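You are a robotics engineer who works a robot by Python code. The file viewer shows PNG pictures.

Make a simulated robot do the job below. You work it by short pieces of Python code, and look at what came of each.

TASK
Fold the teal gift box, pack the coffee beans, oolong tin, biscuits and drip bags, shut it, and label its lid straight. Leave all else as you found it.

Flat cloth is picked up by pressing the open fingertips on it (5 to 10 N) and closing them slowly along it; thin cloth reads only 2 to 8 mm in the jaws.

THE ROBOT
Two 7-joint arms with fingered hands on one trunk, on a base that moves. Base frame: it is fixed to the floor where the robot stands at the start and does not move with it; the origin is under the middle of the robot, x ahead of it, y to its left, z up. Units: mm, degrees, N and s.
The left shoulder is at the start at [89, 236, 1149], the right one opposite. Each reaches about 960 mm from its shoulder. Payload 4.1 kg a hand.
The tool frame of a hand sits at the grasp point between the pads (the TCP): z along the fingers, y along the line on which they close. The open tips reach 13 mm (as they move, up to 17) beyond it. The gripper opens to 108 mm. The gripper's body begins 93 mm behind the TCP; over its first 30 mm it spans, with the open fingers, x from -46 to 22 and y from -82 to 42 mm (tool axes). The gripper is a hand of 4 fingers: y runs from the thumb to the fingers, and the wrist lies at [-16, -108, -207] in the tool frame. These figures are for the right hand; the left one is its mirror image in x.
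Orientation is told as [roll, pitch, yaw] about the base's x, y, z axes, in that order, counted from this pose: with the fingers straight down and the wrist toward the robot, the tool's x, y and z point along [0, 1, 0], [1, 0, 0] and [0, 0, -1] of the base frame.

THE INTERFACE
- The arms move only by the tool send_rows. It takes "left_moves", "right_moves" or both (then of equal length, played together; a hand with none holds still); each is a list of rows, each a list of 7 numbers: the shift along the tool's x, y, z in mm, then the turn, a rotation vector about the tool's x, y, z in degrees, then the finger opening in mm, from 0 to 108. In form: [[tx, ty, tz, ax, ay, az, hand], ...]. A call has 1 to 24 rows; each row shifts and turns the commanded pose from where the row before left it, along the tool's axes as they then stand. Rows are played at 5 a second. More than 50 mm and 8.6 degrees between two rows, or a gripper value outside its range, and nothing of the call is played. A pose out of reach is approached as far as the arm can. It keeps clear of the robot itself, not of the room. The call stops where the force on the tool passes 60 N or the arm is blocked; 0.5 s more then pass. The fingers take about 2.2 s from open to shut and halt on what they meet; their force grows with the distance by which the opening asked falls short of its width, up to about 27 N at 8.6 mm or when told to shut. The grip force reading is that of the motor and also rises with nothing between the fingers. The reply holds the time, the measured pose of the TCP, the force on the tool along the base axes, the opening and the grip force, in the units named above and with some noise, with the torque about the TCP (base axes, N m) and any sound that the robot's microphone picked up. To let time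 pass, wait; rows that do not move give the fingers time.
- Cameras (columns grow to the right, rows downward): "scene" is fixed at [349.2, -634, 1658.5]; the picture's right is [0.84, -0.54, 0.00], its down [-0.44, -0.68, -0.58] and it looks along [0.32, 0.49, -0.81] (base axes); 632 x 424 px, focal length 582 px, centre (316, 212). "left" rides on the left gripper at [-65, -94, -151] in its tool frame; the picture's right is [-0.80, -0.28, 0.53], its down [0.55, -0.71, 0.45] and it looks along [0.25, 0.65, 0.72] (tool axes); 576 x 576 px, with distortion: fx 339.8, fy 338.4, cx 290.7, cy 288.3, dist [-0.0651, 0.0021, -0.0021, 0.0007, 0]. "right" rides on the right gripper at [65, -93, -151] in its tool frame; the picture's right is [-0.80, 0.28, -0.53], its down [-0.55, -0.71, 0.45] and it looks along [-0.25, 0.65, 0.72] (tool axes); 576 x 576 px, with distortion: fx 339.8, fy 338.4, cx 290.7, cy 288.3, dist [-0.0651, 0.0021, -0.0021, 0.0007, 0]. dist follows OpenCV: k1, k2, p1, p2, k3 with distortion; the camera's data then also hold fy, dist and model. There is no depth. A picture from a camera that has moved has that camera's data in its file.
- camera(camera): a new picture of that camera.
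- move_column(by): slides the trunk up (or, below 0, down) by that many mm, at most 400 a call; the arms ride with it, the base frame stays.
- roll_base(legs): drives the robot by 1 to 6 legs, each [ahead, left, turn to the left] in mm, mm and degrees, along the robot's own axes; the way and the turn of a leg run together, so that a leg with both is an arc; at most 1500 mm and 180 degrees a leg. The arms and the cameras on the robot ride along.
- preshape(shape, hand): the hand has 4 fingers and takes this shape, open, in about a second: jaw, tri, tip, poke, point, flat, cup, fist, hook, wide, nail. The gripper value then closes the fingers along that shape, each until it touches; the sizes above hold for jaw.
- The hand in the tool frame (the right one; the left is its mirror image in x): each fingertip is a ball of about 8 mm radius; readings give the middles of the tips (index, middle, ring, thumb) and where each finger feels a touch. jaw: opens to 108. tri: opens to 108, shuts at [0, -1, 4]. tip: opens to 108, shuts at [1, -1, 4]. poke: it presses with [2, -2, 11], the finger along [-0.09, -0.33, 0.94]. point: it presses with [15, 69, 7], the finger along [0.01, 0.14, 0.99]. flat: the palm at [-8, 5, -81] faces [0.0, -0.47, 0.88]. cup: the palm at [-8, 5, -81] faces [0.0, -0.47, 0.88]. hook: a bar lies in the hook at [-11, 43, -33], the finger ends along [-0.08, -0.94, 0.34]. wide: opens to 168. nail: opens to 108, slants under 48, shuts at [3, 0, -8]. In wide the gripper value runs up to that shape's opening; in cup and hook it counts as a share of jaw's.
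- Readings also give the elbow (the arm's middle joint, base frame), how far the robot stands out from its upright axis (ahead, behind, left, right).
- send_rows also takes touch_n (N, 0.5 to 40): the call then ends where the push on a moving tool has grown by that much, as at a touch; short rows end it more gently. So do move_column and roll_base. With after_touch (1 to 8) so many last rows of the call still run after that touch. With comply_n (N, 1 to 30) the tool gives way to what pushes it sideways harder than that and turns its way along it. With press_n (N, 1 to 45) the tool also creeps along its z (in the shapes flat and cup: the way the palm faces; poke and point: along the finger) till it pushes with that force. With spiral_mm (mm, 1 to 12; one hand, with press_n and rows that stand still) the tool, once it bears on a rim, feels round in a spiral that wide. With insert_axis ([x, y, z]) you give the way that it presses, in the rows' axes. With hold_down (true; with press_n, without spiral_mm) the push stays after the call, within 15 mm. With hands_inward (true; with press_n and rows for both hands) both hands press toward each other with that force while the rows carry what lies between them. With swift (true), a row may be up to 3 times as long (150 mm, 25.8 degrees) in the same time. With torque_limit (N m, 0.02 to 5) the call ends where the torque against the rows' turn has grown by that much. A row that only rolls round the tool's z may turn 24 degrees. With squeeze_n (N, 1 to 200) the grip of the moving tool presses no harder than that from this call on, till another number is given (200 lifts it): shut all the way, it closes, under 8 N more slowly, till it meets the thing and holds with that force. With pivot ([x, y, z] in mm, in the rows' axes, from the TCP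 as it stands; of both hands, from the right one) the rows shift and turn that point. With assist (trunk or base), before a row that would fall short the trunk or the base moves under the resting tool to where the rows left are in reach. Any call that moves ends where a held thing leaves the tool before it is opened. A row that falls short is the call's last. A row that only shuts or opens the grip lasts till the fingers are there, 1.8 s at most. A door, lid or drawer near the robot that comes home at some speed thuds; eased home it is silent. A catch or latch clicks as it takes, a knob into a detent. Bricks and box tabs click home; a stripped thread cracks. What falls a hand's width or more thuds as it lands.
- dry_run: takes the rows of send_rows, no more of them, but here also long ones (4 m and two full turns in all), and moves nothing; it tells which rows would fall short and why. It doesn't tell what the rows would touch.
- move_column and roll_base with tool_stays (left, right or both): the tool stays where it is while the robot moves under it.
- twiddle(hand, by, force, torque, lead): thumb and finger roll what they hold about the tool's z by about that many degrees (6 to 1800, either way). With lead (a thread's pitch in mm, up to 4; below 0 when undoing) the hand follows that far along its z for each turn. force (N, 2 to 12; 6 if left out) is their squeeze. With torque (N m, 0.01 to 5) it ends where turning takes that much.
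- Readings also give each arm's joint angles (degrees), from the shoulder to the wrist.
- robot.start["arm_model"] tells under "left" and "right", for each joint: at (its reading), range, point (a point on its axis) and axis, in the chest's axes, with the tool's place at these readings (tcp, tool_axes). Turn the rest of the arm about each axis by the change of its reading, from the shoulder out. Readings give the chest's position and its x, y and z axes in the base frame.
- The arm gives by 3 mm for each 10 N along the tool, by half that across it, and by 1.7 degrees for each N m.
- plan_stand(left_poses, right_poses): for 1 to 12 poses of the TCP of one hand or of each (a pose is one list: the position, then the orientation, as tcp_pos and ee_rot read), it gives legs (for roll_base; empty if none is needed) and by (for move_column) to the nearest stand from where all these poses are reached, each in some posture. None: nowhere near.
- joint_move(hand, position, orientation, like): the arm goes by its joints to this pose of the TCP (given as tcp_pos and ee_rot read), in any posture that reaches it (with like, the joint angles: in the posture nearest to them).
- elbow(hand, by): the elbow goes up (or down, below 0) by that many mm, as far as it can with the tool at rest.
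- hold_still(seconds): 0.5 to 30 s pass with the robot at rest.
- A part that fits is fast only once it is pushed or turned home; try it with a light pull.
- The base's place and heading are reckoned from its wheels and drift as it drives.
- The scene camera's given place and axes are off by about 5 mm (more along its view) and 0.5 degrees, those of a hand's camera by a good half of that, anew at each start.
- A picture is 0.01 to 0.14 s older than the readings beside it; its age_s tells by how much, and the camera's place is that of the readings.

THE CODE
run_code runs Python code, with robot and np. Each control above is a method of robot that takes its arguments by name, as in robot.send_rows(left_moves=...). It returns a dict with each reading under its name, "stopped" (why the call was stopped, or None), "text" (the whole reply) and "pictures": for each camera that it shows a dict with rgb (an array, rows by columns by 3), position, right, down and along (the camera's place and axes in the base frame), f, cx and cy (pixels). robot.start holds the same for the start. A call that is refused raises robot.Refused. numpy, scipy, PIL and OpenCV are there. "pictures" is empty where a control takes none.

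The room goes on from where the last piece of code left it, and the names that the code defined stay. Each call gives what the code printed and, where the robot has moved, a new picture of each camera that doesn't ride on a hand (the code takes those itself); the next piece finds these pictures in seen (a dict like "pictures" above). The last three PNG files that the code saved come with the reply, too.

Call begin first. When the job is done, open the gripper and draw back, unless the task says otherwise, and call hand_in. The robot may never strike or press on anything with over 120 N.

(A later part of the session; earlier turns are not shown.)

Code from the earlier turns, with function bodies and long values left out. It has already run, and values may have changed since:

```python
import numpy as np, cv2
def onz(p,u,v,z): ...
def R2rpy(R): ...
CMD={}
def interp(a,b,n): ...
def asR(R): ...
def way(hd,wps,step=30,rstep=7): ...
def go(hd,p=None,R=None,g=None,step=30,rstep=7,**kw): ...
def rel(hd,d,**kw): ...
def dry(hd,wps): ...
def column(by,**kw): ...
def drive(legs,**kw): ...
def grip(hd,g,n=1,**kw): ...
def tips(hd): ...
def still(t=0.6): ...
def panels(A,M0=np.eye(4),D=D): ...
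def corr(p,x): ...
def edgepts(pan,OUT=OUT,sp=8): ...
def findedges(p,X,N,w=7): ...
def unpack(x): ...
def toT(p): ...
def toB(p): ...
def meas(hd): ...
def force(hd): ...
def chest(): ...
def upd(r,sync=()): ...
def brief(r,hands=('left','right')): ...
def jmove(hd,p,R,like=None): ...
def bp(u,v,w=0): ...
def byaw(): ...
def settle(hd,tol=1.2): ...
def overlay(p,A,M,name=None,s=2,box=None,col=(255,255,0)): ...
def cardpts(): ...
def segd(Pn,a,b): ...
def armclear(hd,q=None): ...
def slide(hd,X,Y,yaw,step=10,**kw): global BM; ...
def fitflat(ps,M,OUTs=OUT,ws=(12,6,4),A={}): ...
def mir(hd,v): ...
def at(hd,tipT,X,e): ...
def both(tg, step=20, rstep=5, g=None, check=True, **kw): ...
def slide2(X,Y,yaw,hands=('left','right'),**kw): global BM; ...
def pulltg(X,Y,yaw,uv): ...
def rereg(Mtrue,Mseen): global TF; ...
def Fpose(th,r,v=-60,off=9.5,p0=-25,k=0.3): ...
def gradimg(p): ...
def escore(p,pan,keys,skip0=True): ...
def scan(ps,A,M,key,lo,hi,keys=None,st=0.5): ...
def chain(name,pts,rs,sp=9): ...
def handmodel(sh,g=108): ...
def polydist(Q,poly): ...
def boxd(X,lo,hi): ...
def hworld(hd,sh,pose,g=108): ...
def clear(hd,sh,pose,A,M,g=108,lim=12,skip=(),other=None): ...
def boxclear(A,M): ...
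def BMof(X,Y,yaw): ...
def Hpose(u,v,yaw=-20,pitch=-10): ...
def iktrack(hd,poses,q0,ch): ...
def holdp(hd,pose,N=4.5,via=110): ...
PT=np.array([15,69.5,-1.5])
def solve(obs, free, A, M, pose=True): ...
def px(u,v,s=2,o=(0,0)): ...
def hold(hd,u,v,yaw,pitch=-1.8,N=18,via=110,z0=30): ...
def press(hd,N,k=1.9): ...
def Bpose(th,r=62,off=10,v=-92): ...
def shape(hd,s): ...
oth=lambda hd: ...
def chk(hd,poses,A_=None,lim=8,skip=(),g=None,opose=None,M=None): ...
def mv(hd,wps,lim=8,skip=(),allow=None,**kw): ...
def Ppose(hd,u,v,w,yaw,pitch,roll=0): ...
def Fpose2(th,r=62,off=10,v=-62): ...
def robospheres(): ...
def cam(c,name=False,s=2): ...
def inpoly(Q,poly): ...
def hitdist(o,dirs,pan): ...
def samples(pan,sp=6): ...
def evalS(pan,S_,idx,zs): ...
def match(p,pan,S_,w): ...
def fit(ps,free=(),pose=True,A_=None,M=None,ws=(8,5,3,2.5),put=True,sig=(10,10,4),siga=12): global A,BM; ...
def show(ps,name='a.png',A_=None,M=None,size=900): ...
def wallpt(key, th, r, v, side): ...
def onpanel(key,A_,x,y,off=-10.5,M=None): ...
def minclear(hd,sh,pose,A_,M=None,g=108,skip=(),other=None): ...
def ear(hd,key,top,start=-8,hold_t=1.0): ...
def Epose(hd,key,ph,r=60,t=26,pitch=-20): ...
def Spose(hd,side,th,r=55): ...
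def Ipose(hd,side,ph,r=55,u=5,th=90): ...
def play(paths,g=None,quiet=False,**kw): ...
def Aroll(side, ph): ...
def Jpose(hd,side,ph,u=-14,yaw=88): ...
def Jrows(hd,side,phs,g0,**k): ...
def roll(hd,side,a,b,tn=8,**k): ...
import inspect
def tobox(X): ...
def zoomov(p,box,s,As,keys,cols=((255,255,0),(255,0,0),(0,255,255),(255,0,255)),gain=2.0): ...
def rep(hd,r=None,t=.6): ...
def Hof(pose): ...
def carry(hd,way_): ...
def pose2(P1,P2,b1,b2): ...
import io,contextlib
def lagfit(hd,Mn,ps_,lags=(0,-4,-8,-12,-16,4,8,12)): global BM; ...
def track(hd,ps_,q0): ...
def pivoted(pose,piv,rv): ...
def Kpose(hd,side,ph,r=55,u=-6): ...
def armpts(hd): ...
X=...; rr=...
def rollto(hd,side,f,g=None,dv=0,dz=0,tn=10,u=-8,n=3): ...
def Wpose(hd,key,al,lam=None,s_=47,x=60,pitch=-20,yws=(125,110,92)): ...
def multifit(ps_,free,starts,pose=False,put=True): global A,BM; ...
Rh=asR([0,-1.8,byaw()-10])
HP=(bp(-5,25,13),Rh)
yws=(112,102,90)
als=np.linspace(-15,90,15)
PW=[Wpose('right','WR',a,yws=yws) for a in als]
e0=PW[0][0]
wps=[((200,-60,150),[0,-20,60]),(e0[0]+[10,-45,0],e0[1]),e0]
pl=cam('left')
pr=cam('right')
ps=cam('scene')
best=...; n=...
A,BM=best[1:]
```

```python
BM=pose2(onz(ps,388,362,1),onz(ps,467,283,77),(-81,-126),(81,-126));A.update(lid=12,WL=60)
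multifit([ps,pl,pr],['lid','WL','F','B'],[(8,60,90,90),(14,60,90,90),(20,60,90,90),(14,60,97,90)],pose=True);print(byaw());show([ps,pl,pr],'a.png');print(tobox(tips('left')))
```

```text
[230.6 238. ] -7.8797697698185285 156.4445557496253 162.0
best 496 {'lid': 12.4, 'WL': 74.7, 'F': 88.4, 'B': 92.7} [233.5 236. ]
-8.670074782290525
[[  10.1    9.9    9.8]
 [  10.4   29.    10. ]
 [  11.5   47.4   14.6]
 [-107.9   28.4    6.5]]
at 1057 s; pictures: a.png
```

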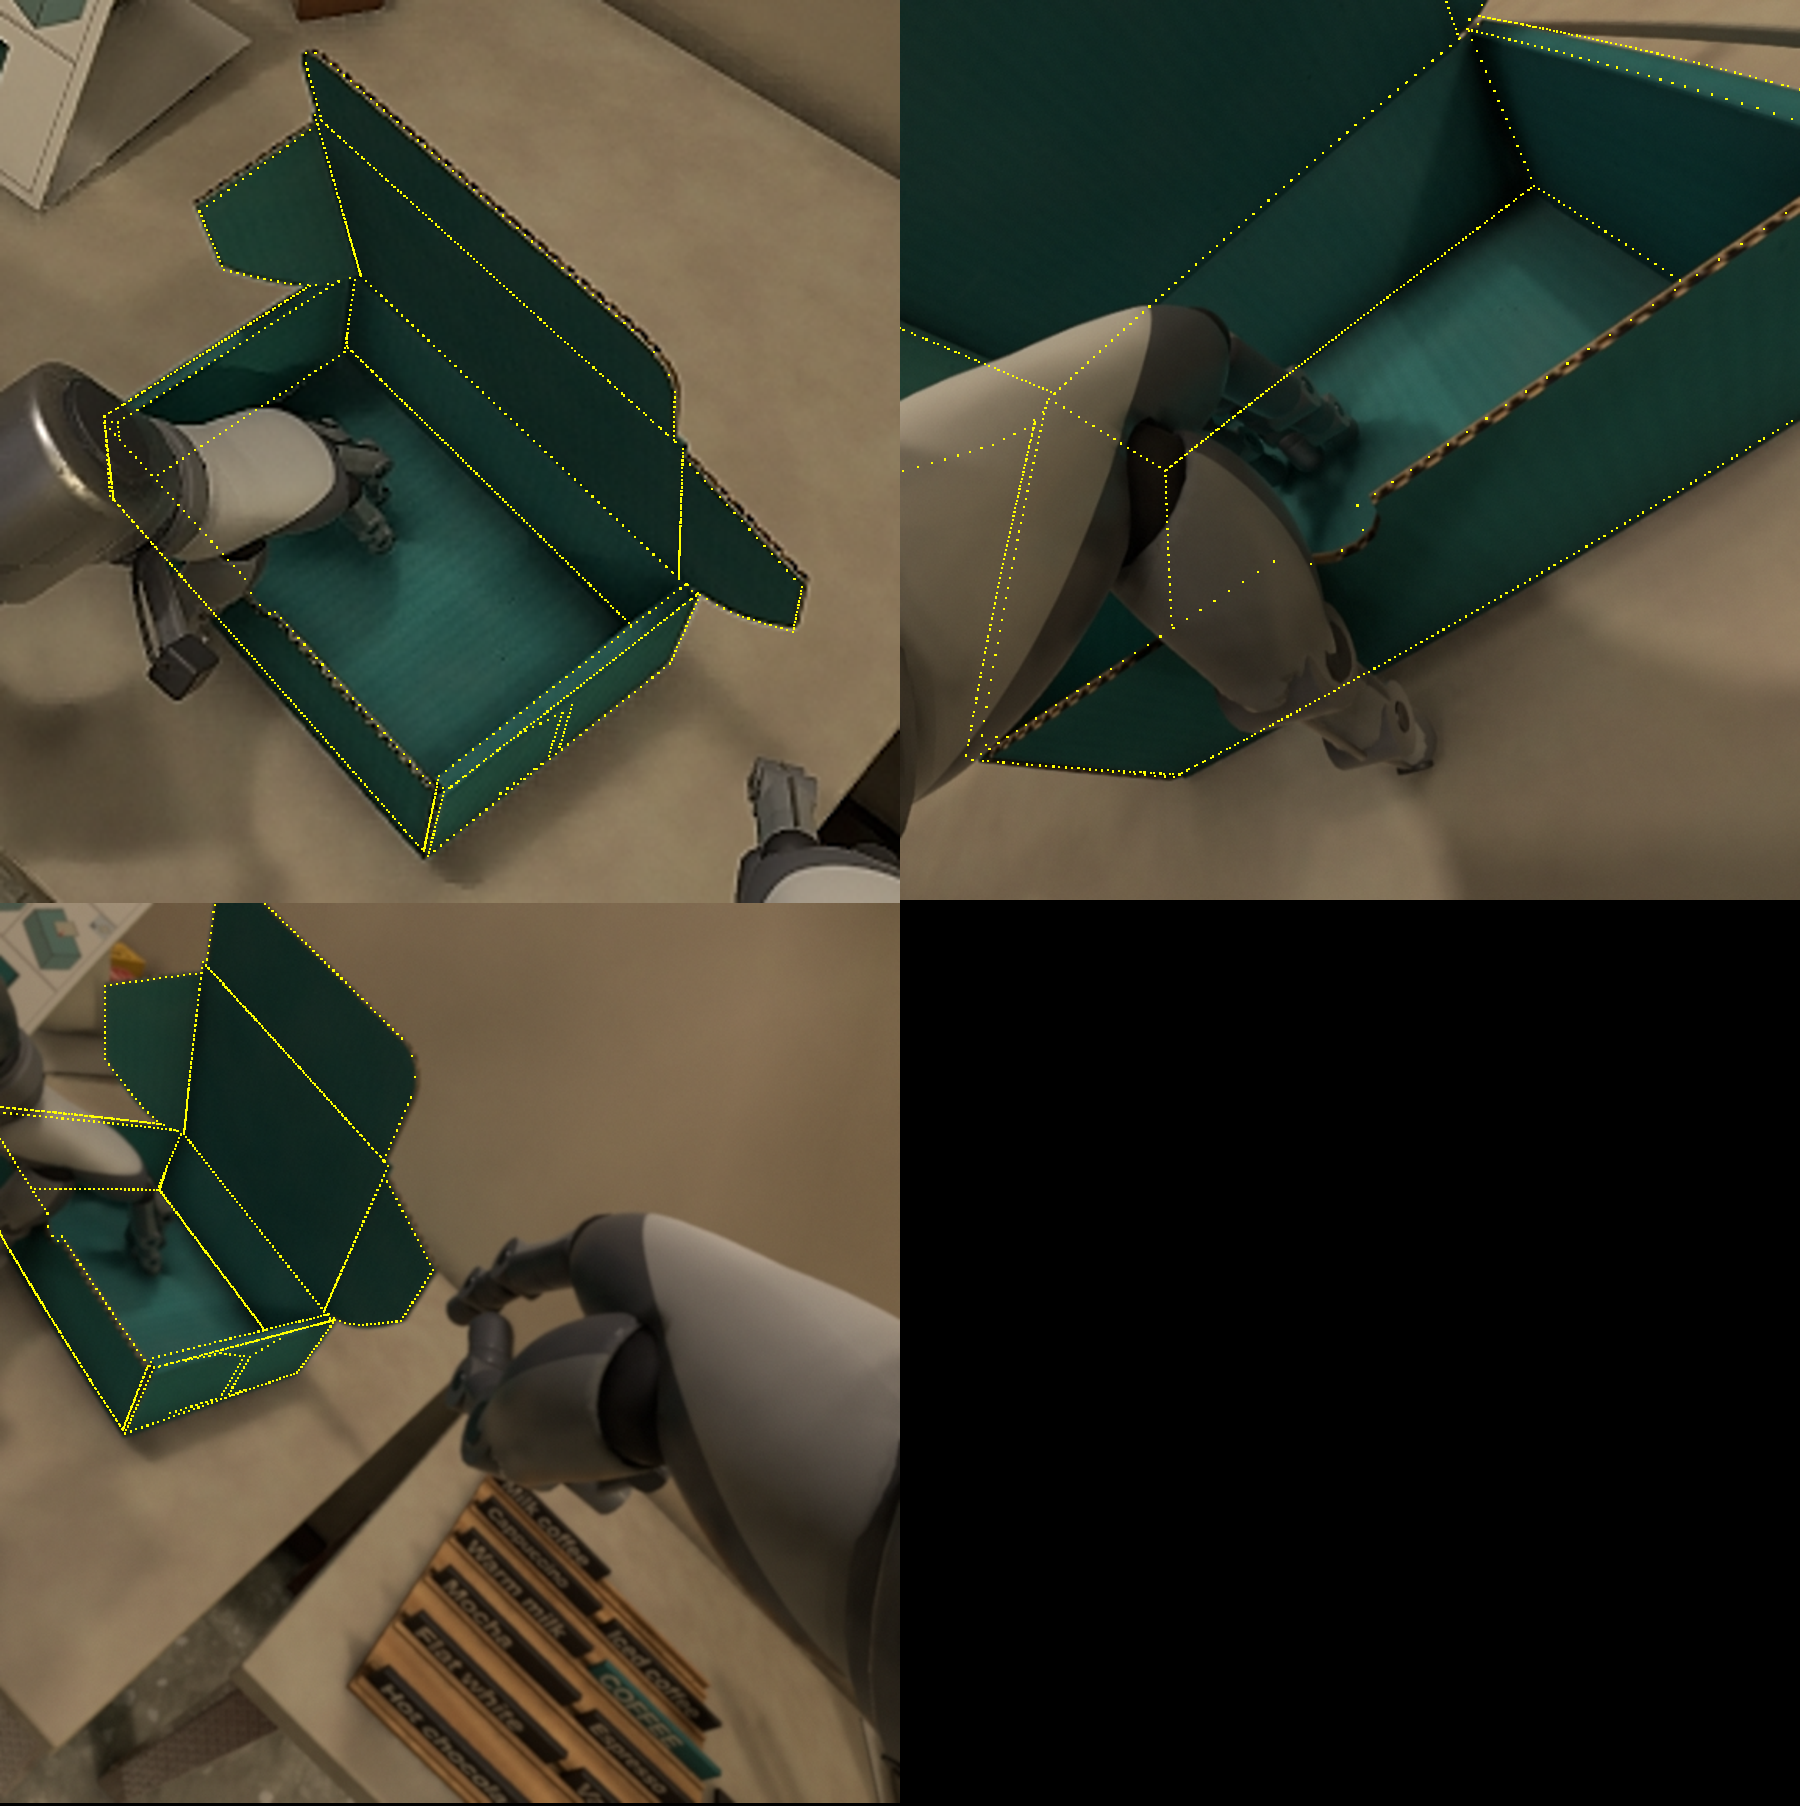

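```python
def MV(hd,wps,**kw):
    r=mv(hd,wps,**kw)
    if r is None or r['bad']: raise RuntimeError('move refused or stopped')
    return r
A.update(F=90,B=91,lid=14)
r=rel('left',[0,0,18],step=3,quiet=True)
r=go('left',bp(-81,25,30),[0,0,byaw()],step=6,touch_n=4,quiet=True);rep('left',r)
r=grip('left',40,2);r=grip('left',14,1);r=grip('left',0,3,squeeze_n=24);rep('left',r)
pl=cam('left');pr=cam('right');ps=cam('scene');fit([ps,pl,pr],['lid'])
W=[(200,245,-12),(165,255,-15)]
wp=carry('left',W);r=dry('left',wp)
if 'every row' in r['text']:
    r=play({'left':way('left',wp,6,2)},quiet=True)
    r=rel('left',[0,0,-1],quiet=True);r=grip('left',12,2);r=grip('left',40,2)
    r=rel('left',[0,0,100],quiet=True)
    pl=cam('left');pr=cam('right');ps=cam('scene');lagfit('left',BMof(*W[-1]),[ps,pl,pr],(0,4,-4,8,-8));fit([ps,pl,pr],['lid','WL']);show([ps,pl],'a.png')
```

```text
F [ 0.1 -0.   0.3] w 106.0 108.0 gf 0.0 None tcp [-80.7  25.   30.8] []
left grip 40 -> 39.6 0.1 [[-7.9, 26.4, 4.6], [10.1, 28.5, 3.9], [27.8, 28.3, -0.1], [1.7, -28.1, 2.8]]
left grip 14 -> 13.3 0.0 [[-8.2, 11.1, 2.1], [9.9, 12.0, 3.6], [26.8, 14.6, 0.3], [-1.4, -10.4, 2.8]]
left grip 0 -> 0.1 24.1 [[-11.1, 5.7, 3.4], [10.0, 5.0, 4.5], [27.7, 3.0, 1.1], [-0.9, -8.1, 3.5]]
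F [-0.2  0.2 -0. ] w 0.1 0.0 gf 24.4 [[-10.3, 0.7, 4.7], [10.4, 0.2, 4.7], [26.9, -1.0, 0.4], [-1.4, -3.2, 2.6]] tcp [-80.7  24.9  30.7] []
fit [235.6 238.1  -5.1] {'lid': 14.1} [226, 72, 195] med 0.47
every row is in reach
left fingertips at the last pose, as now bent (base frame): [[551.0, -256.0, 807.0], [552.0, -236.0, 807.0], [552.0, -219.0, 810.0], [538.0, -245.0, 808.0]]
left grip 12 -> 13.1 0.0 [[-8.8, 14.0, 4.2], [9.8, 12.9, 3.8], [26.4, 13.6, 0.2], [0.2, -14.9, 2.9]]
left grip 40 -> 37.0 0.0 [[-9.7, 26.9, 3.6], [9.4, 27.8, 3.7], [27.3, 28.5, -0.4], [1.9, -28.3, 2.7]]
lag (505, 0) [168.6 263.9] -9.438342495822358
fit [168.9 263.6  -9.4] {'lid': 14.7, 'WL': 72.4} [291, 104, 109] med 0.52
at 1077 s; pictures: scene, a.png
```

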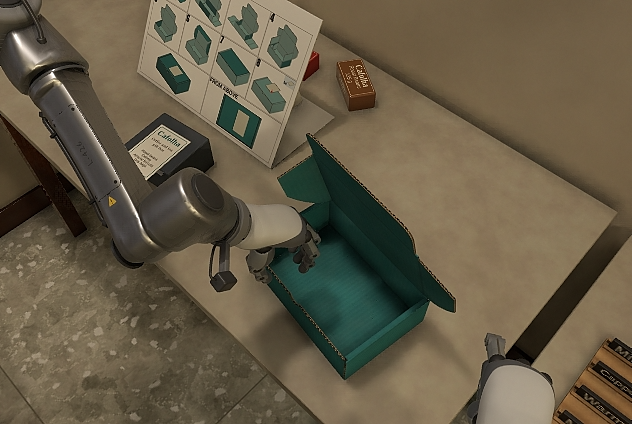

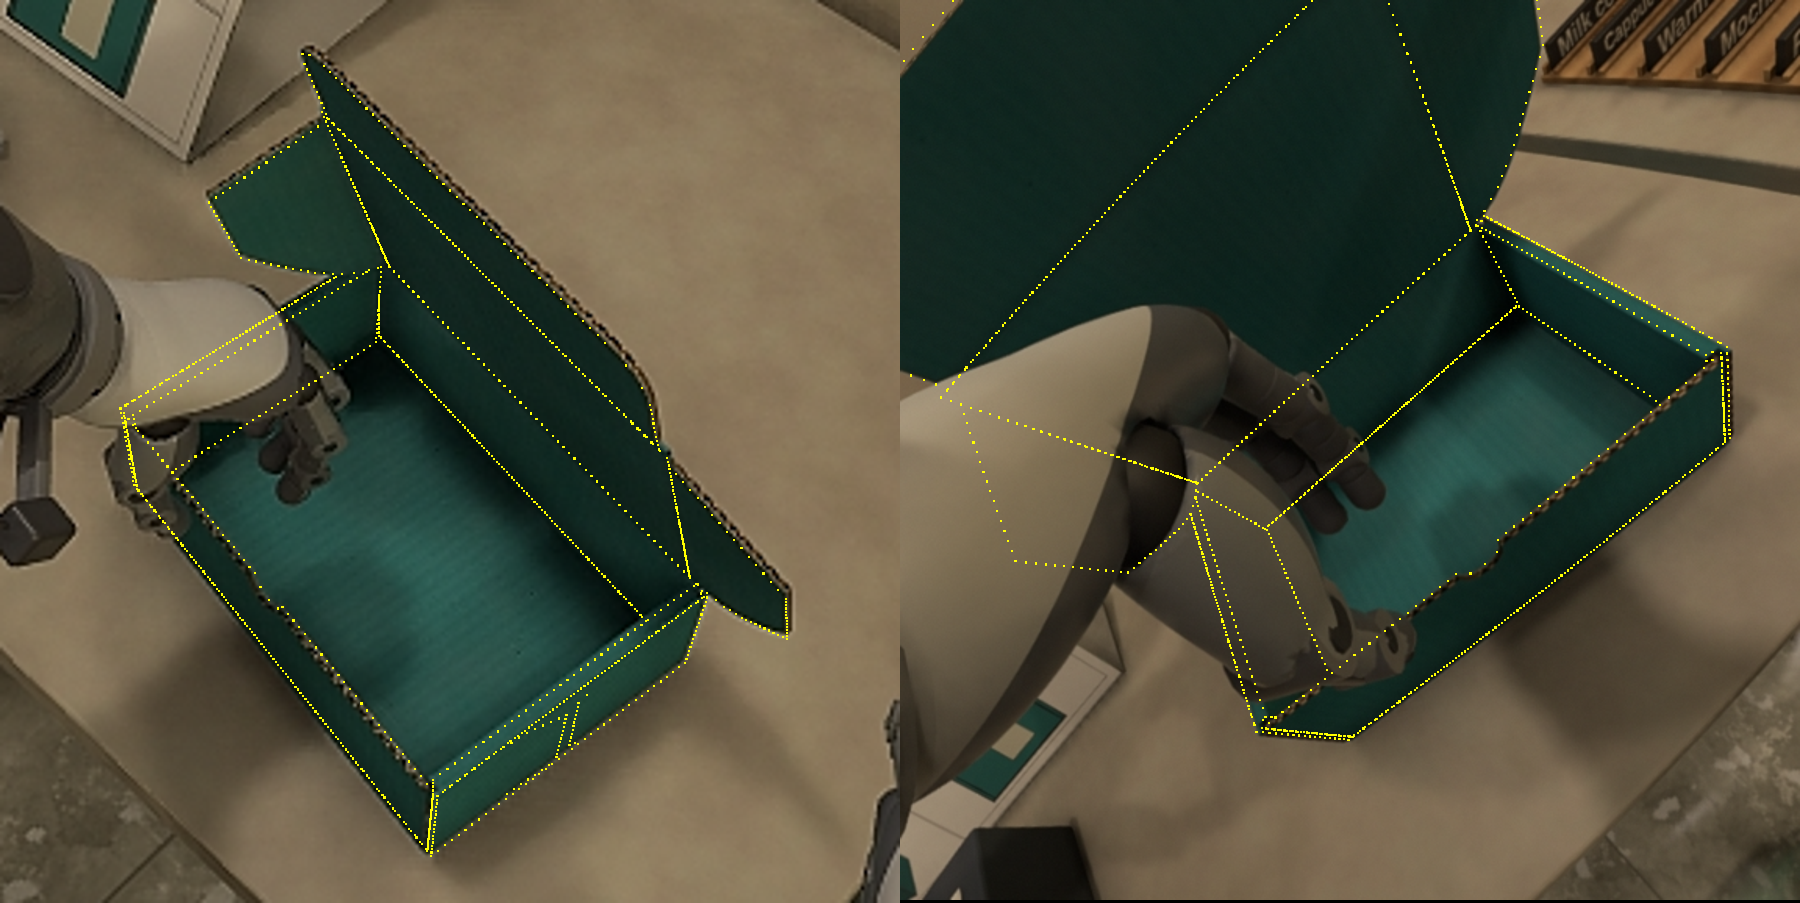

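```python
def hold2(hd,u,v,yaw,g,N=16,ztop=125):
    Rh=asR([0,-1.8,byaw()+yaw])
    MV(hd,[(bp(u,v,ztop),Rh)],g=g,allow=6);still(.5)
    MV(hd,[(bp(u,v,30),Rh)],allow=3,touch_n=4,step=5);settle(hd)
    rel(hd,[0,0,-24],step=1.5,touch_n=3,quiet=True);return press(hd,N,2.5)
Rh=asR([0,-1.8,byaw()-8])
print(chk('left',way('left',[(bp(-22,30,125),Rh),(bp(-22,30,13),Rh)],10,4),g=62,lim=20))
r=hold2('left',-22,30,-8,62)
def Lpose(hd,lam,x=120,v=-80,yaw=25,pitch=None):
    X=onpanel('lid',{**A,'lid':lam},x,v,off=+10)
    return at(hd,PT,X,[0,np.interp(lam,[-45,20],[-25,-40]) if pitch is None else pitch,byaw()+yaw])
lams=np.linspace(24,-42,12)
print(chk('right',[Lpose('right',l) for l in lams],[{**A,'lid':min(l,15)} for l in lams],lim=20));print([tobox(Lpose('right',l)[0])[0].round() for l in lams[::3]])
l0=Lpose('right',24);wps=[(l0[0]+[-40,-60,0],l0[1]),l0]
print(chk('right',way('right',wps,10,4),lim=20));r=dry('right',wps+[Lpose('right',l) for l in lams[1::2]])
```

```text
{'lid': (11.0, 'm1', 5), 'tuck': (19.0, 'r0', 5), 'F': (2.0, 't1', 15), 'base': (-0.0, 'ttip', 17), 'table': (2.0, 'ttip', 17)}
CLOSE, not moved left {'F': (2.0, 't1', 9)}
Traceback (most recent call last):
  File "code156", line 8, in <module>
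    r=hold2('left',-22,30,-8,62)
  File "code156", line 4, in hold2
    MV(hd,[(bp(u,v,30),Rh)],allow=3,touch_n=4,step=5);settle(hd)
    ~~^^^^^^^^^^^^^^^^^^^^^^^^^^^^^^^^^^^^^^^^^^^^^^^
  File "code155", line 3, in MV
    if r is None or r['bad']: raise RuntimeError('move refused or stopped')
                              ^^^^^^^^^^^^^^^^^^^^^^^^^^^^^^^^^^^^^^^^^^^^^
RuntimeError: move refused or stopped
at 1078 s; pictures: scene
```

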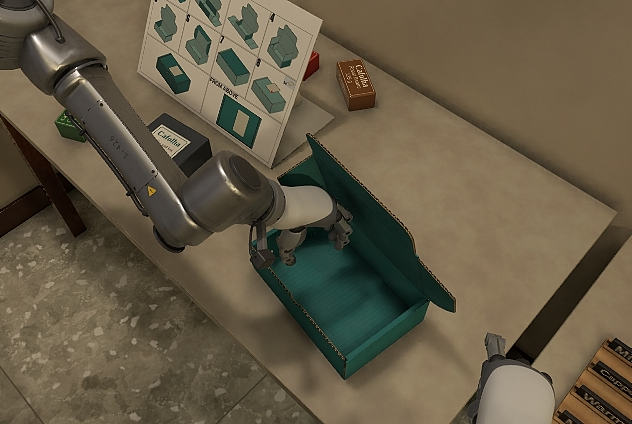

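```python
r=MV('left',[(bp(-13,30,85),Rh),(bp(-11,30,30),Rh)],allow=5,touch_n=4,step=5);settle('left')
rel('left',[0,0,-24],step=1.5,touch_n=3,quiet=True);press('left',16,2.5)
def Lpose(hd,lam,x=120,v=-80,yaw=25,pitch=None):
    X=onpanel('lid',{**A,'lid':lam},x,v,off=+10)
    return at(hd,PT,X,[0,np.interp(lam,[-45,20],[-25,-40]) if pitch is None else pitch,byaw()+yaw])
lams=np.linspace(24,-42,12)
print(chk('right',[Lpose('right',l) for l in lams],[{**A,'lid':min(l,15)} for l in lams],lim=20));print([tobox(Lpose('right',l)[0])[0].round() for l in lams[::3]])
l0=Lpose('right',24);wps=[(l0[0]+[-40,-60,0],l0[1]),l0]
print(chk('right',way('right',wps,10,4),lim=20));r=dry('right',wps+[Lpose('right',l) for l in lams[1::2]])
```

```text
t=1088.0 stop=stopped in row 11 (left hand): the force on the tool changed by as muc
  left p=[163.9 293.2  15.6] r=[  0.   -1.8 -17.4] F=[ 0.7  0.4 -0.5] w=60.7 gf=0.1 q=[  66   42 -104  106   15  -54   99]
t=1090.6 stop=
  left p=[164.5 291.8  14.7] r=[ -0.1  -1.1 -17.5] F=[-0.8  0.7 13.7] w=61.4 gf=0.0 q=[  66   42 -104  106   16  -54   98]
  > left_mean force: [0.54, 1.0, 14.64]
  > left_touch: [-, -, -, [-0.8, -44.5, 12.3]]
  > right_mean force: [0.06, 0.28, 0.2]
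{'lid': (0.0, 'itip', 10)}
[array([ -21., -116.,  135.]), array([  12., -117.,  152.]), array([  47., -118.,  158.]), array([  81., -119.,  152.])]
{}
every row is in reach
right fingertips at the last pose, as now bent (base frame): [[784.0, -337.0, 953.0], [713.0, -405.0, 975.0], [717.0, -421.0, 981.0], [748.0, -361.0, 966.0]]
at 1091 s; pictures: scene
```

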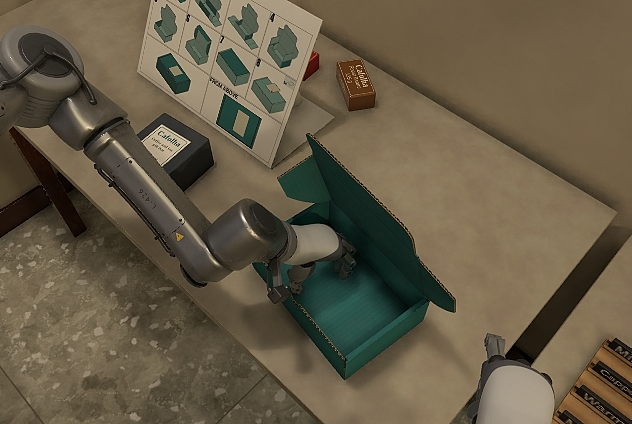

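```python
r=play({'left':[pivoted(CMD['left'],[0,-40,4],[a,0,0]) for a in(0.8,1.6,2.2)]},quiet=True);print(R2rpy(CMD['left'][1]));press('left',16,2.5)
r=MV('right',wps,step=20);settle('right')
a=24
for b in(-10,-42):
    r=play({'right':[Lpose('right',t) for t in np.linspace(a,b,12)[1:]]},touch_n=6,quiet=True);a=b
    rep('right',r,.5)
    if r['bad']: break
r=play({'right':[Lpose('right',t) for t in np.linspace(a,22,16)[1:]]},quiet=True);still(.5)
pl=cam('left');pr=cam('right');ps=cam('scene');multifit([ps,pl,pr],['lid','WL'],[(-12,72),(-6,72),(0,72),(6,72)],pose=True);show([ps,pr],'a.png')
```

```text
[  0.    0.4 -17.4]
t=1092.1 stop=
  left p=[165.  292.8  14.7] r=[  0.    0.1 -17.3] F=[-1.8  2.4 16.8] w=63.3 gf=0.1 q=[  67   41 -104  105   19  -53   97]
  > left_mean force: [-1.8, 1.46, 16.21]
  > left_touch: [[-11.7, 41.0, 13.5], [12.0, 37.4, 13.5], -, [-0.9, -43.8, 12.8]]
  > right_mean force: [0.08, -0.43, 0.27]
F [-0.7 -0.3 -0.1] w 0.0 108.0 gf 0.0 [[10.9, 76.0, 6.1], None, None, None] tcp [  42.9 -117.3  157.2] []
F [-1.9 -0.5  1. ] w 0.0 108.0 gf 0.0 [[11.0, 74.5, 5.6], None, None, None] tcp [ 101.9 -121.2  141.6] []
best 333 {'lid': -18.3, 'WL': 66.3} [170.7 263.8]
at 1109 s; pictures: scene, a.png
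```

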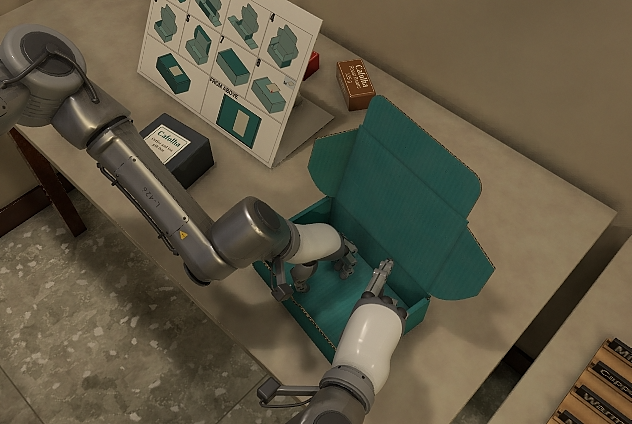

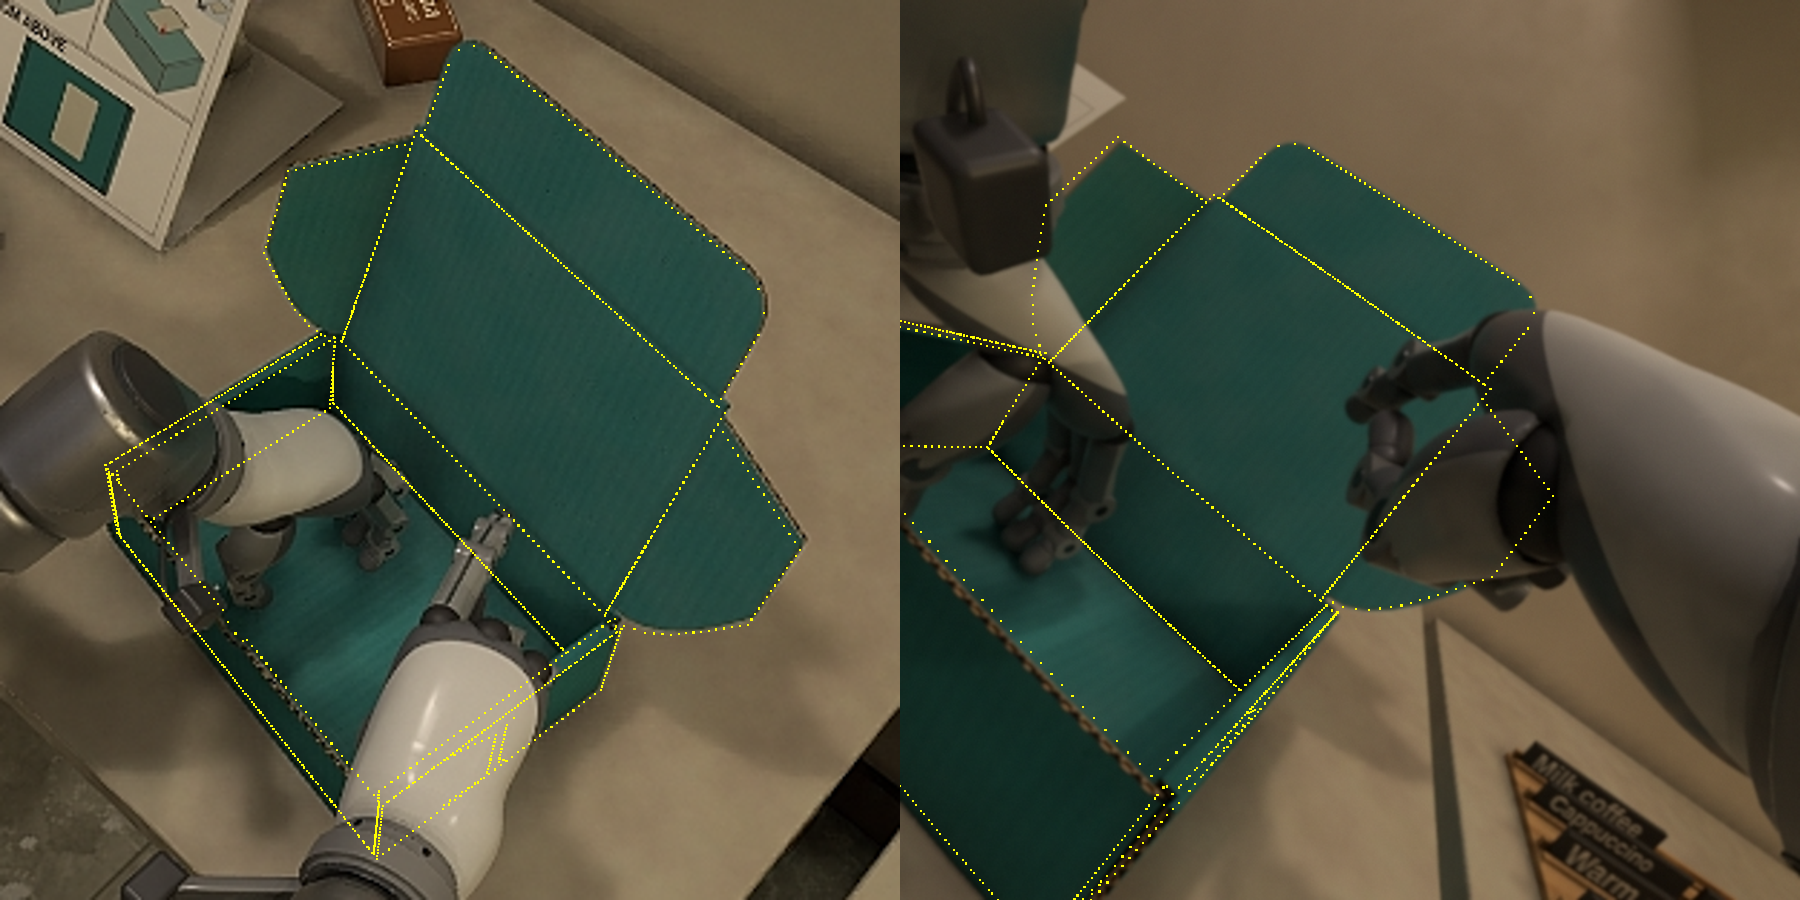

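```python
multifit([ps,pl,pr],['lid','WL','F','B'],[(-18,70,86,90),(-18,70,90,90)],pose=True)
for yws in((105,98,88),(95,90,85),(85,85,80)):
    als=np.linspace(-15,90,15);PW=[Wpose('right','WR',a,yws=yws) for a in als]
    print(yws,chk('right',[p for p,_ in PW],[a for _,a in PW],lim=20))
    e0=PW[0][0];p,R=CMD['right'];wps=[(p+[10,-130,-10],[0,-30,30]),(e0[0]+[-20,-55,0],e0[1]),e0]
    print(chk('right',way('right',wps,10,4),lim=20));r=dry('right',wps+[p for p,_ in PW[1::2]])
```

```text
best 325 {'lid': -14.5, 'WL': 67.2, 'F': 89.1, 'B': 87.9} [170.7 263.8]
(105, 98, 88) {'WR': (3.0, 'i2', 2)}
{'WR': (13.0, 'itip', 34)}
every row is in reach
right fingertips at the last pose, as now bent (base frame): [[691.0, -395.0, 923.0], [722.0, -485.0, 954.0], [738.0, -489.0, 960.0], [698.0, -437.0, 939.0]]
(95, 90, 85) {'WR': (-0.0, 'i1', 2)}
{'WR': (11.0, 'i1', 33)}
every row is in reach
right fingertips at the last pose, as now bent (base frame): [[692.0, -395.0, 923.0], [716.0, -487.0, 954.0], [732.0, -492.0, 960.0], [695.0, -437.0, 939.0]]
(85, 85, 80) {'WR': (-3.0, 'i1', 2)}
{'WR': (7.0, 'i1', 31)}
every row is in reach
right fingertips at the last pose, as now bent (base frame): [[692.0, -395.0, 923.0], [708.0, -489.0, 954.0], [723.0, -495.0, 960.0], [691.0, -437.0, 939.0]]
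at 1109 s; pictures: scene
```

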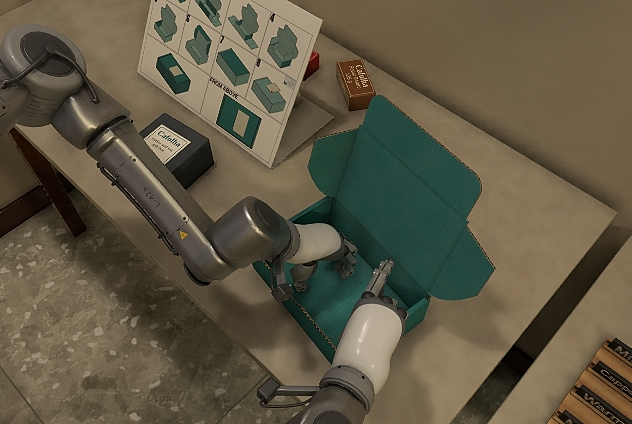

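```python
yws=(105,98,88);e0=Wpose('right','WR',-15,yws=yws)[0];wps=[(p+[10,-130,-10],[0,-30,30]),(e0[0]+[-20,-55,0],e0[1]),e0]
r=MV('right',wps,step=20,rstep=5);settle('right');brief(r,('right',))
a=-15
for b in(40,91):
    r=play({'right':[Wpose('right','WR',t,yws=yws)[0] for t in np.linspace(a,b,13)[1:]]},touch_n=7,quiet=True);a=b
    rep('right',r,.5)
    if r['bad']: break
pl=cam('left');pr=cam('right');ps=cam('scene');A2=multifit([ps,pl,pr],['lid','WR'],[(-12,88),(-7,88)],put=False)
r=play({'right':[Wpose('right','WR',t,lam=A['lid']+2,yws=yws)[0] for t in np.linspace(b,35,10)[1:]]},quiet=True);rep('right',r)
pl=cam('left');pr=cam('right');ps=cam('scene');multifit([ps,pl,pr],['lid','WR','WL'],[(-14,55,68),(-9,55,68),(-11,62,68)],pose=True);show([ps,pr],'a.png')
```

```text
t=1115.2 stop=
  right p=[285.5  25.4 102.9] r=[  0.  -20.   95.6] F=[-0.4 -0.4 -0.3] w=0.0 gf=0.1 q=[  72   31 -139   22   31   85   54]
  > left_touch: [[-13.6, 39.1, 11.5], [12.7, 36.9, 11.9], -, [-1.3, -37.1, 13.9]]
F [ 2.6 -1.8 -0.5] w 103.8 108.0 gf 0.1 [[21.3, 73.3, 5.7], None, None, None] tcp [  87.7 -220.2  112.3] []
F [ 3.8 -2.1  1. ] w 0.2 108.0 gf 0.0 [[19.9, 76.0, 1.2], None, None, None] tcp [  64.8 -190.5  123.7] []
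best 216 {'lid': -16.1, 'WR': 88.6} [170.7 263.8]
F [0.1 0.3 0.1] w 0.2 108.0 gf 0.0 None tcp [ 104.  -220.7  114.8] []
best 292 {'lid': -8.7, 'WR': 44.8, 'WL': 75.6} [167.2 263.2]
at 1128 s; pictures: scene, a.png
```

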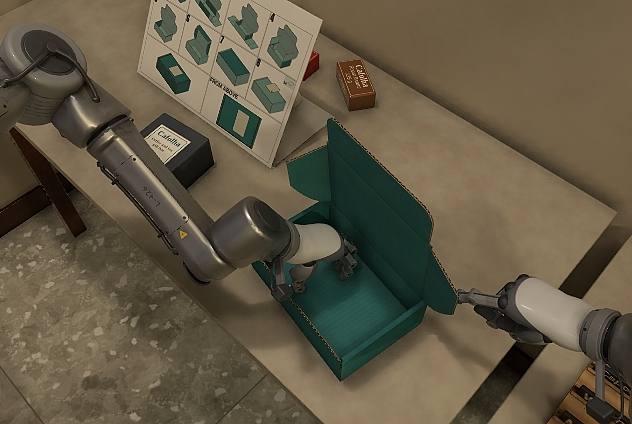

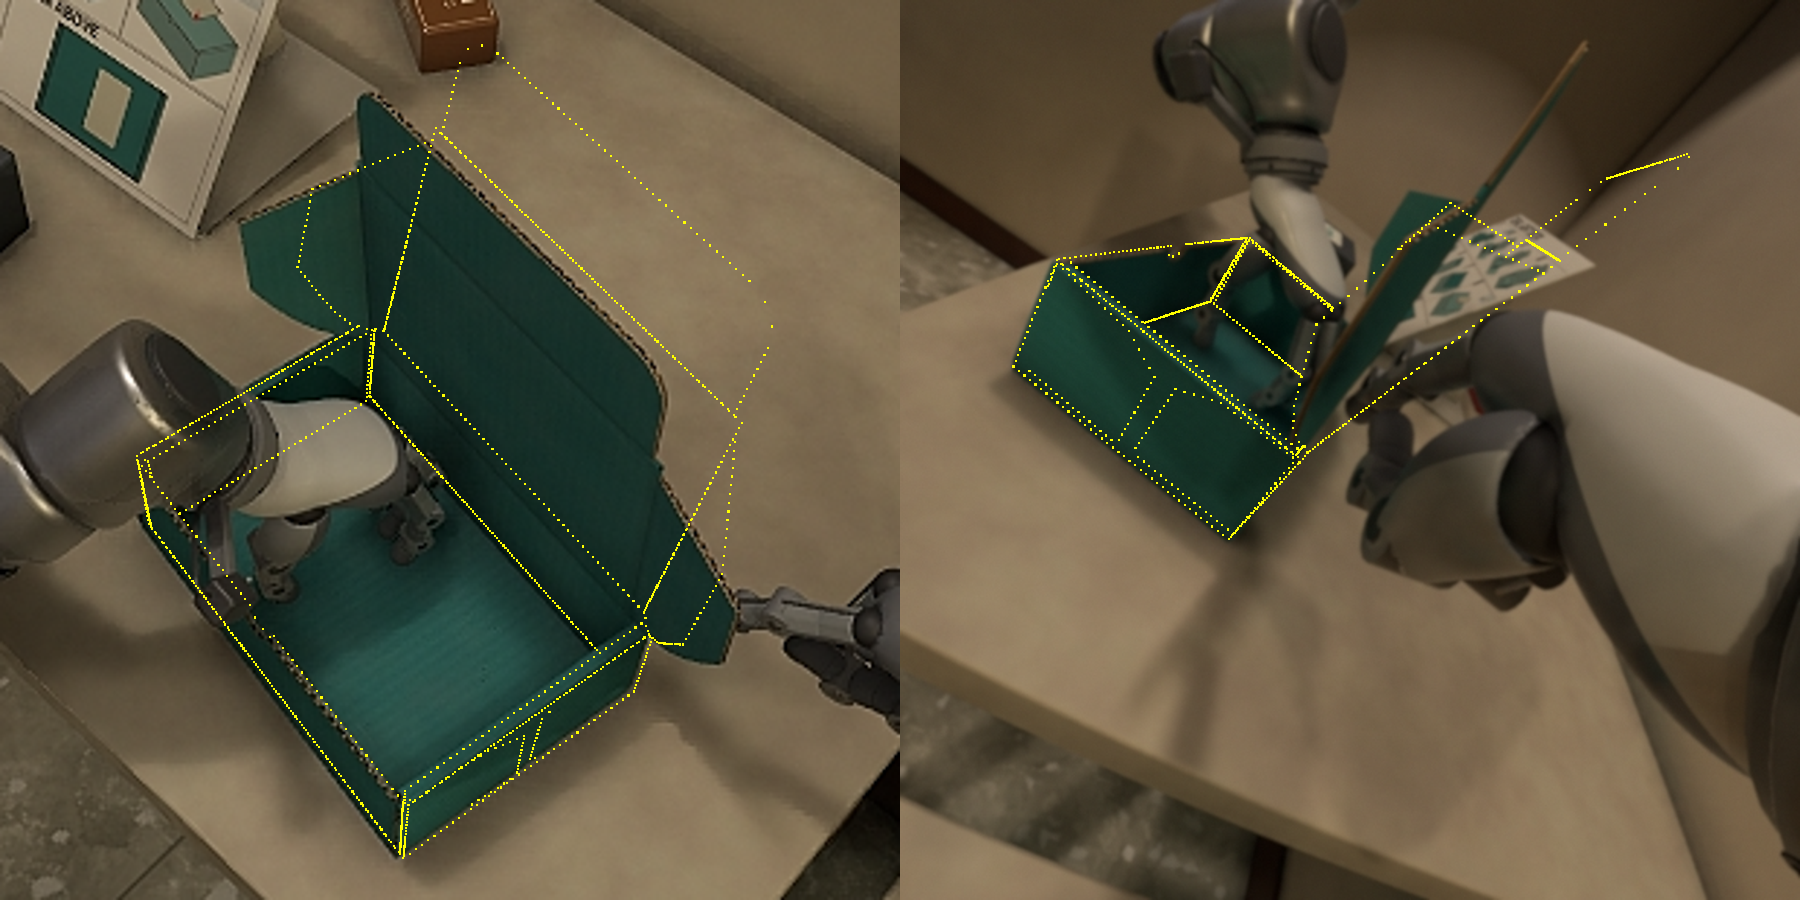

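```python
A.update(B=90,F=89)
multifit([ps,pl,pr],['lid','WR','WL'],[(l,w,70) for l in(3,9) for w in(5,15,25,35)],pose=True);show([ps,pr],'a.png');print(byaw())
```

```text
best 512 {'lid': 5.4, 'WR': 8.9, 'WL': 64.9} [167.5 266.3]
-10.223047545841023
at 1128 s; pictures: a.png
```

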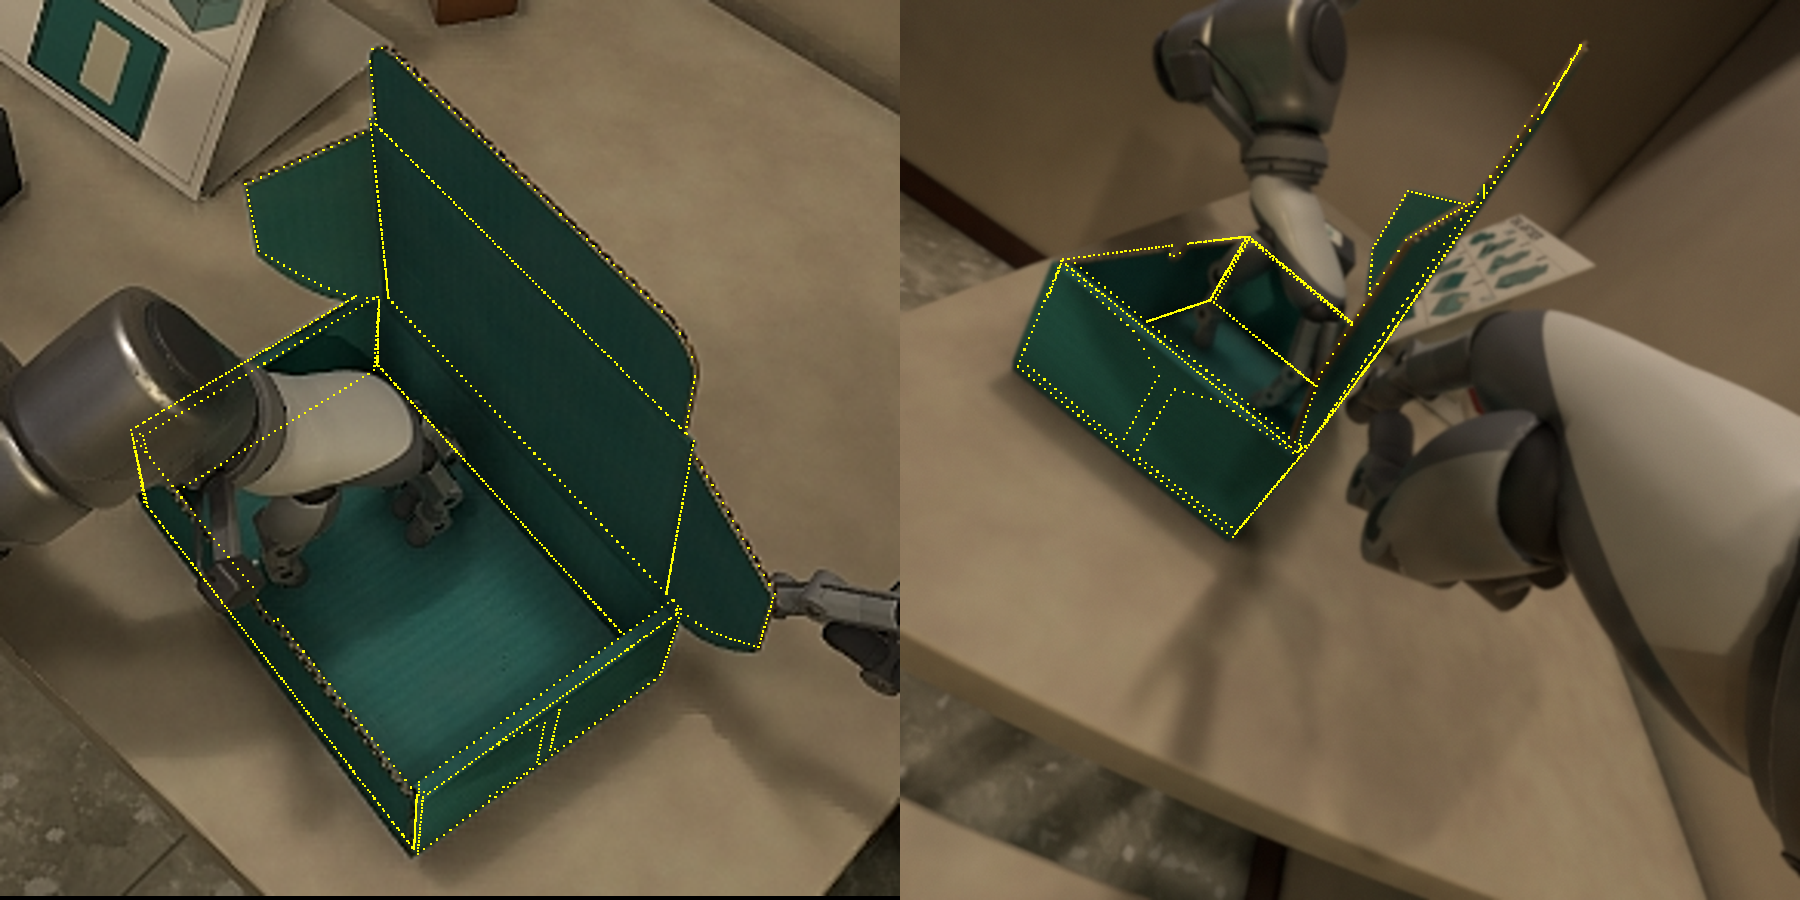

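```python
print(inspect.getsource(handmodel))
n,X,rr=handmodel('right','point',108) if 1 else None
for a,b,c in zip(n,X,rr): print(a,np.round(b),c,end=' | ')
```

```text
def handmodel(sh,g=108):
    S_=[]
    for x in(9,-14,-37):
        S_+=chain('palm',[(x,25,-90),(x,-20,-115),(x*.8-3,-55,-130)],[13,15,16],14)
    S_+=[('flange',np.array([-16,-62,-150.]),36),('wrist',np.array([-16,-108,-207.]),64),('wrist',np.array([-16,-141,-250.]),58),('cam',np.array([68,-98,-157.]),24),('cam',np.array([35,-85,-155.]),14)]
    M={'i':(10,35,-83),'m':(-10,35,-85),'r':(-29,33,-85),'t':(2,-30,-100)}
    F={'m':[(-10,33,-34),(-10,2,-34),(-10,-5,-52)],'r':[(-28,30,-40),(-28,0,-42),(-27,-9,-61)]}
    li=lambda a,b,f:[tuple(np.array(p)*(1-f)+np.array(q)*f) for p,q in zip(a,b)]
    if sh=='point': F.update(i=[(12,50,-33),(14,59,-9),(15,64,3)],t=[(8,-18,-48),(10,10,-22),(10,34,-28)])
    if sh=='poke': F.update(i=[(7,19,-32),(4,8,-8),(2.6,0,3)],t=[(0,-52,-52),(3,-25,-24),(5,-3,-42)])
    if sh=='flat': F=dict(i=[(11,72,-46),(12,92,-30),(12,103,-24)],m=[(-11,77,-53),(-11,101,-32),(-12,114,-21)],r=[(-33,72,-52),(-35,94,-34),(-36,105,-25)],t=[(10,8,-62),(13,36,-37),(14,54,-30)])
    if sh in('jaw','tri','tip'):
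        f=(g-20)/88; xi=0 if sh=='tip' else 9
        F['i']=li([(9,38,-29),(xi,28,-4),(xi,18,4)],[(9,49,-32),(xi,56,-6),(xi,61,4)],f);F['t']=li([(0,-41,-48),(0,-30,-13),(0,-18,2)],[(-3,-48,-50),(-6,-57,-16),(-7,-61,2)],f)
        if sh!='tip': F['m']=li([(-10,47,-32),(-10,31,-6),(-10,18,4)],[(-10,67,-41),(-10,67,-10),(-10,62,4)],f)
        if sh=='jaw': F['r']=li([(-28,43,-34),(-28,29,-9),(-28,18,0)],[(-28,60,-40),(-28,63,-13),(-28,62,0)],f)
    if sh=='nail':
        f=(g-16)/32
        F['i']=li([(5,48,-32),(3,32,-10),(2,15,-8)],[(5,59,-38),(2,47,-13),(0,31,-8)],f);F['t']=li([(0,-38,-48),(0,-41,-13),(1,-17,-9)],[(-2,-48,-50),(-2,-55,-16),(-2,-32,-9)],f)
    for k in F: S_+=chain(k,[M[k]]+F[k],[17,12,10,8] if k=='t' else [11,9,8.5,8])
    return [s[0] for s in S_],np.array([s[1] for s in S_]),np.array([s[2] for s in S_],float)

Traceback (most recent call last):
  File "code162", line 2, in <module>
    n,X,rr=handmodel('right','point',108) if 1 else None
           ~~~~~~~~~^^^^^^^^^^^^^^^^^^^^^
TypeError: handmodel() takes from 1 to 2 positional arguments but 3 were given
at 1128 s; pictures: none, as the robot has not moved
```

```python
FLK=[23,50,-25]
def Gpose(hd,key,al,lam=None,gap=0,x=100,psi=None,pitch=-45):
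    sg=1 if key=='WL' else -1;lam=A['lid'] if lam is None else lam
    X=onpanel(key,{**A,'lid':lam,key:al},65,-sg*x,off=0)
    psi=np.interp(al,[10,70],[25,2]) if psi is None else psi
    return at(hd,np.add(FLK,[gap,0,0]),X,[0,pitch,byaw()-sg*psi]),{**A,'lid':lam,key:al}
als=np.linspace(9,84,12);PW=[Gpose('right','WR',a) for a in als]
print(chk('right',[p for p,_ in PW],[a for _,a in PW],lim=20));print([tobox(p[0])[0].round() for p,_ in PW[::2]])
g0=Gpose('right','WR',9,gap=12)[0];p,R=CMD['right']
wps=[(p-45*BM[:3,1]+[0,0,10],R),(g0[0]-50*BM[:3,1],g0[1]),g0]
print(chk('right',way('right',wps,10,4),lim=20));r=dry('right',wps+[p for p,_ in PW[1::2]])
```

```text
{'WR': (0.0, 'i1', 10)}
[array([  55., -207.,  122.]), array([  38., -202.,  121.]), array([  22., -193.,  120.]), array([   8., -182.,  119.]), array([  -2., -167.,  118.]), array([  -8., -152.,  117.])]
{'WR': (11.0, 'itip', 0)}
every row is in reach
right fingertips at the last pose, as now bent (base frame): [[668.0, -391.0, 946.0], [574.0, -425.0, 935.0], [569.0, -441.0, 938.0], [623.0, -399.0, 943.0]]
at 1128 s; pictures: scene
```

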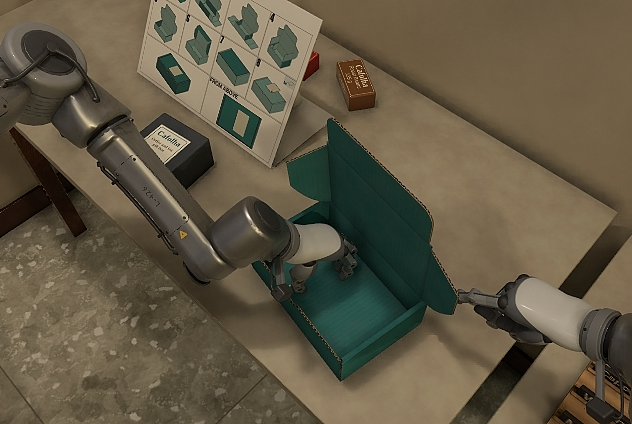

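```python
r=MV('right',wps,step=20,rstep=5);settle('right');brief(r,('right',))
r=play({'right':interp(CMD['right'],Gpose('right','WR',9)[0],5)+[Gpose('right','WR',t)[0] for t in np.linspace(9,50,14)[1:]]},touch_n=7,quiet=True);rep('right',r)
pl=cam('left');pr=cam('right');ps=cam('scene');A2=multifit([ps,pl,pr],['lid','WR'],[(l,w) for l in(0,6,12) for w in(35,48)],put=False);show([ps,pr],'a.png',A_=A2)
```

```text
t=1132.9 stop=
  right p=[188.7  41.5 122.9] r=[  0.1 -45.1  14.7] F=[0.  0.1 0.1] w=0.2 gf=0.1 q=[  3  22 -23 112 -13 -26  34]
  > left_touch: [[-13.1, 36.5, 11.8], [14.1, 35.9, 11.7], -, [0.1, -39.7, 12.5]]
F [-0.1 -2.1  0.8] w 0.2 108.0 gf 0.1 [[21.9, 57.1, -39.0], None, None, None] tcp [   7.3 -179.8  119.6] []
best 245 {'lid': 4.8, 'WR': 46.6} [167.5 266.3]
at 1140 s; pictures: scene, a.png
```

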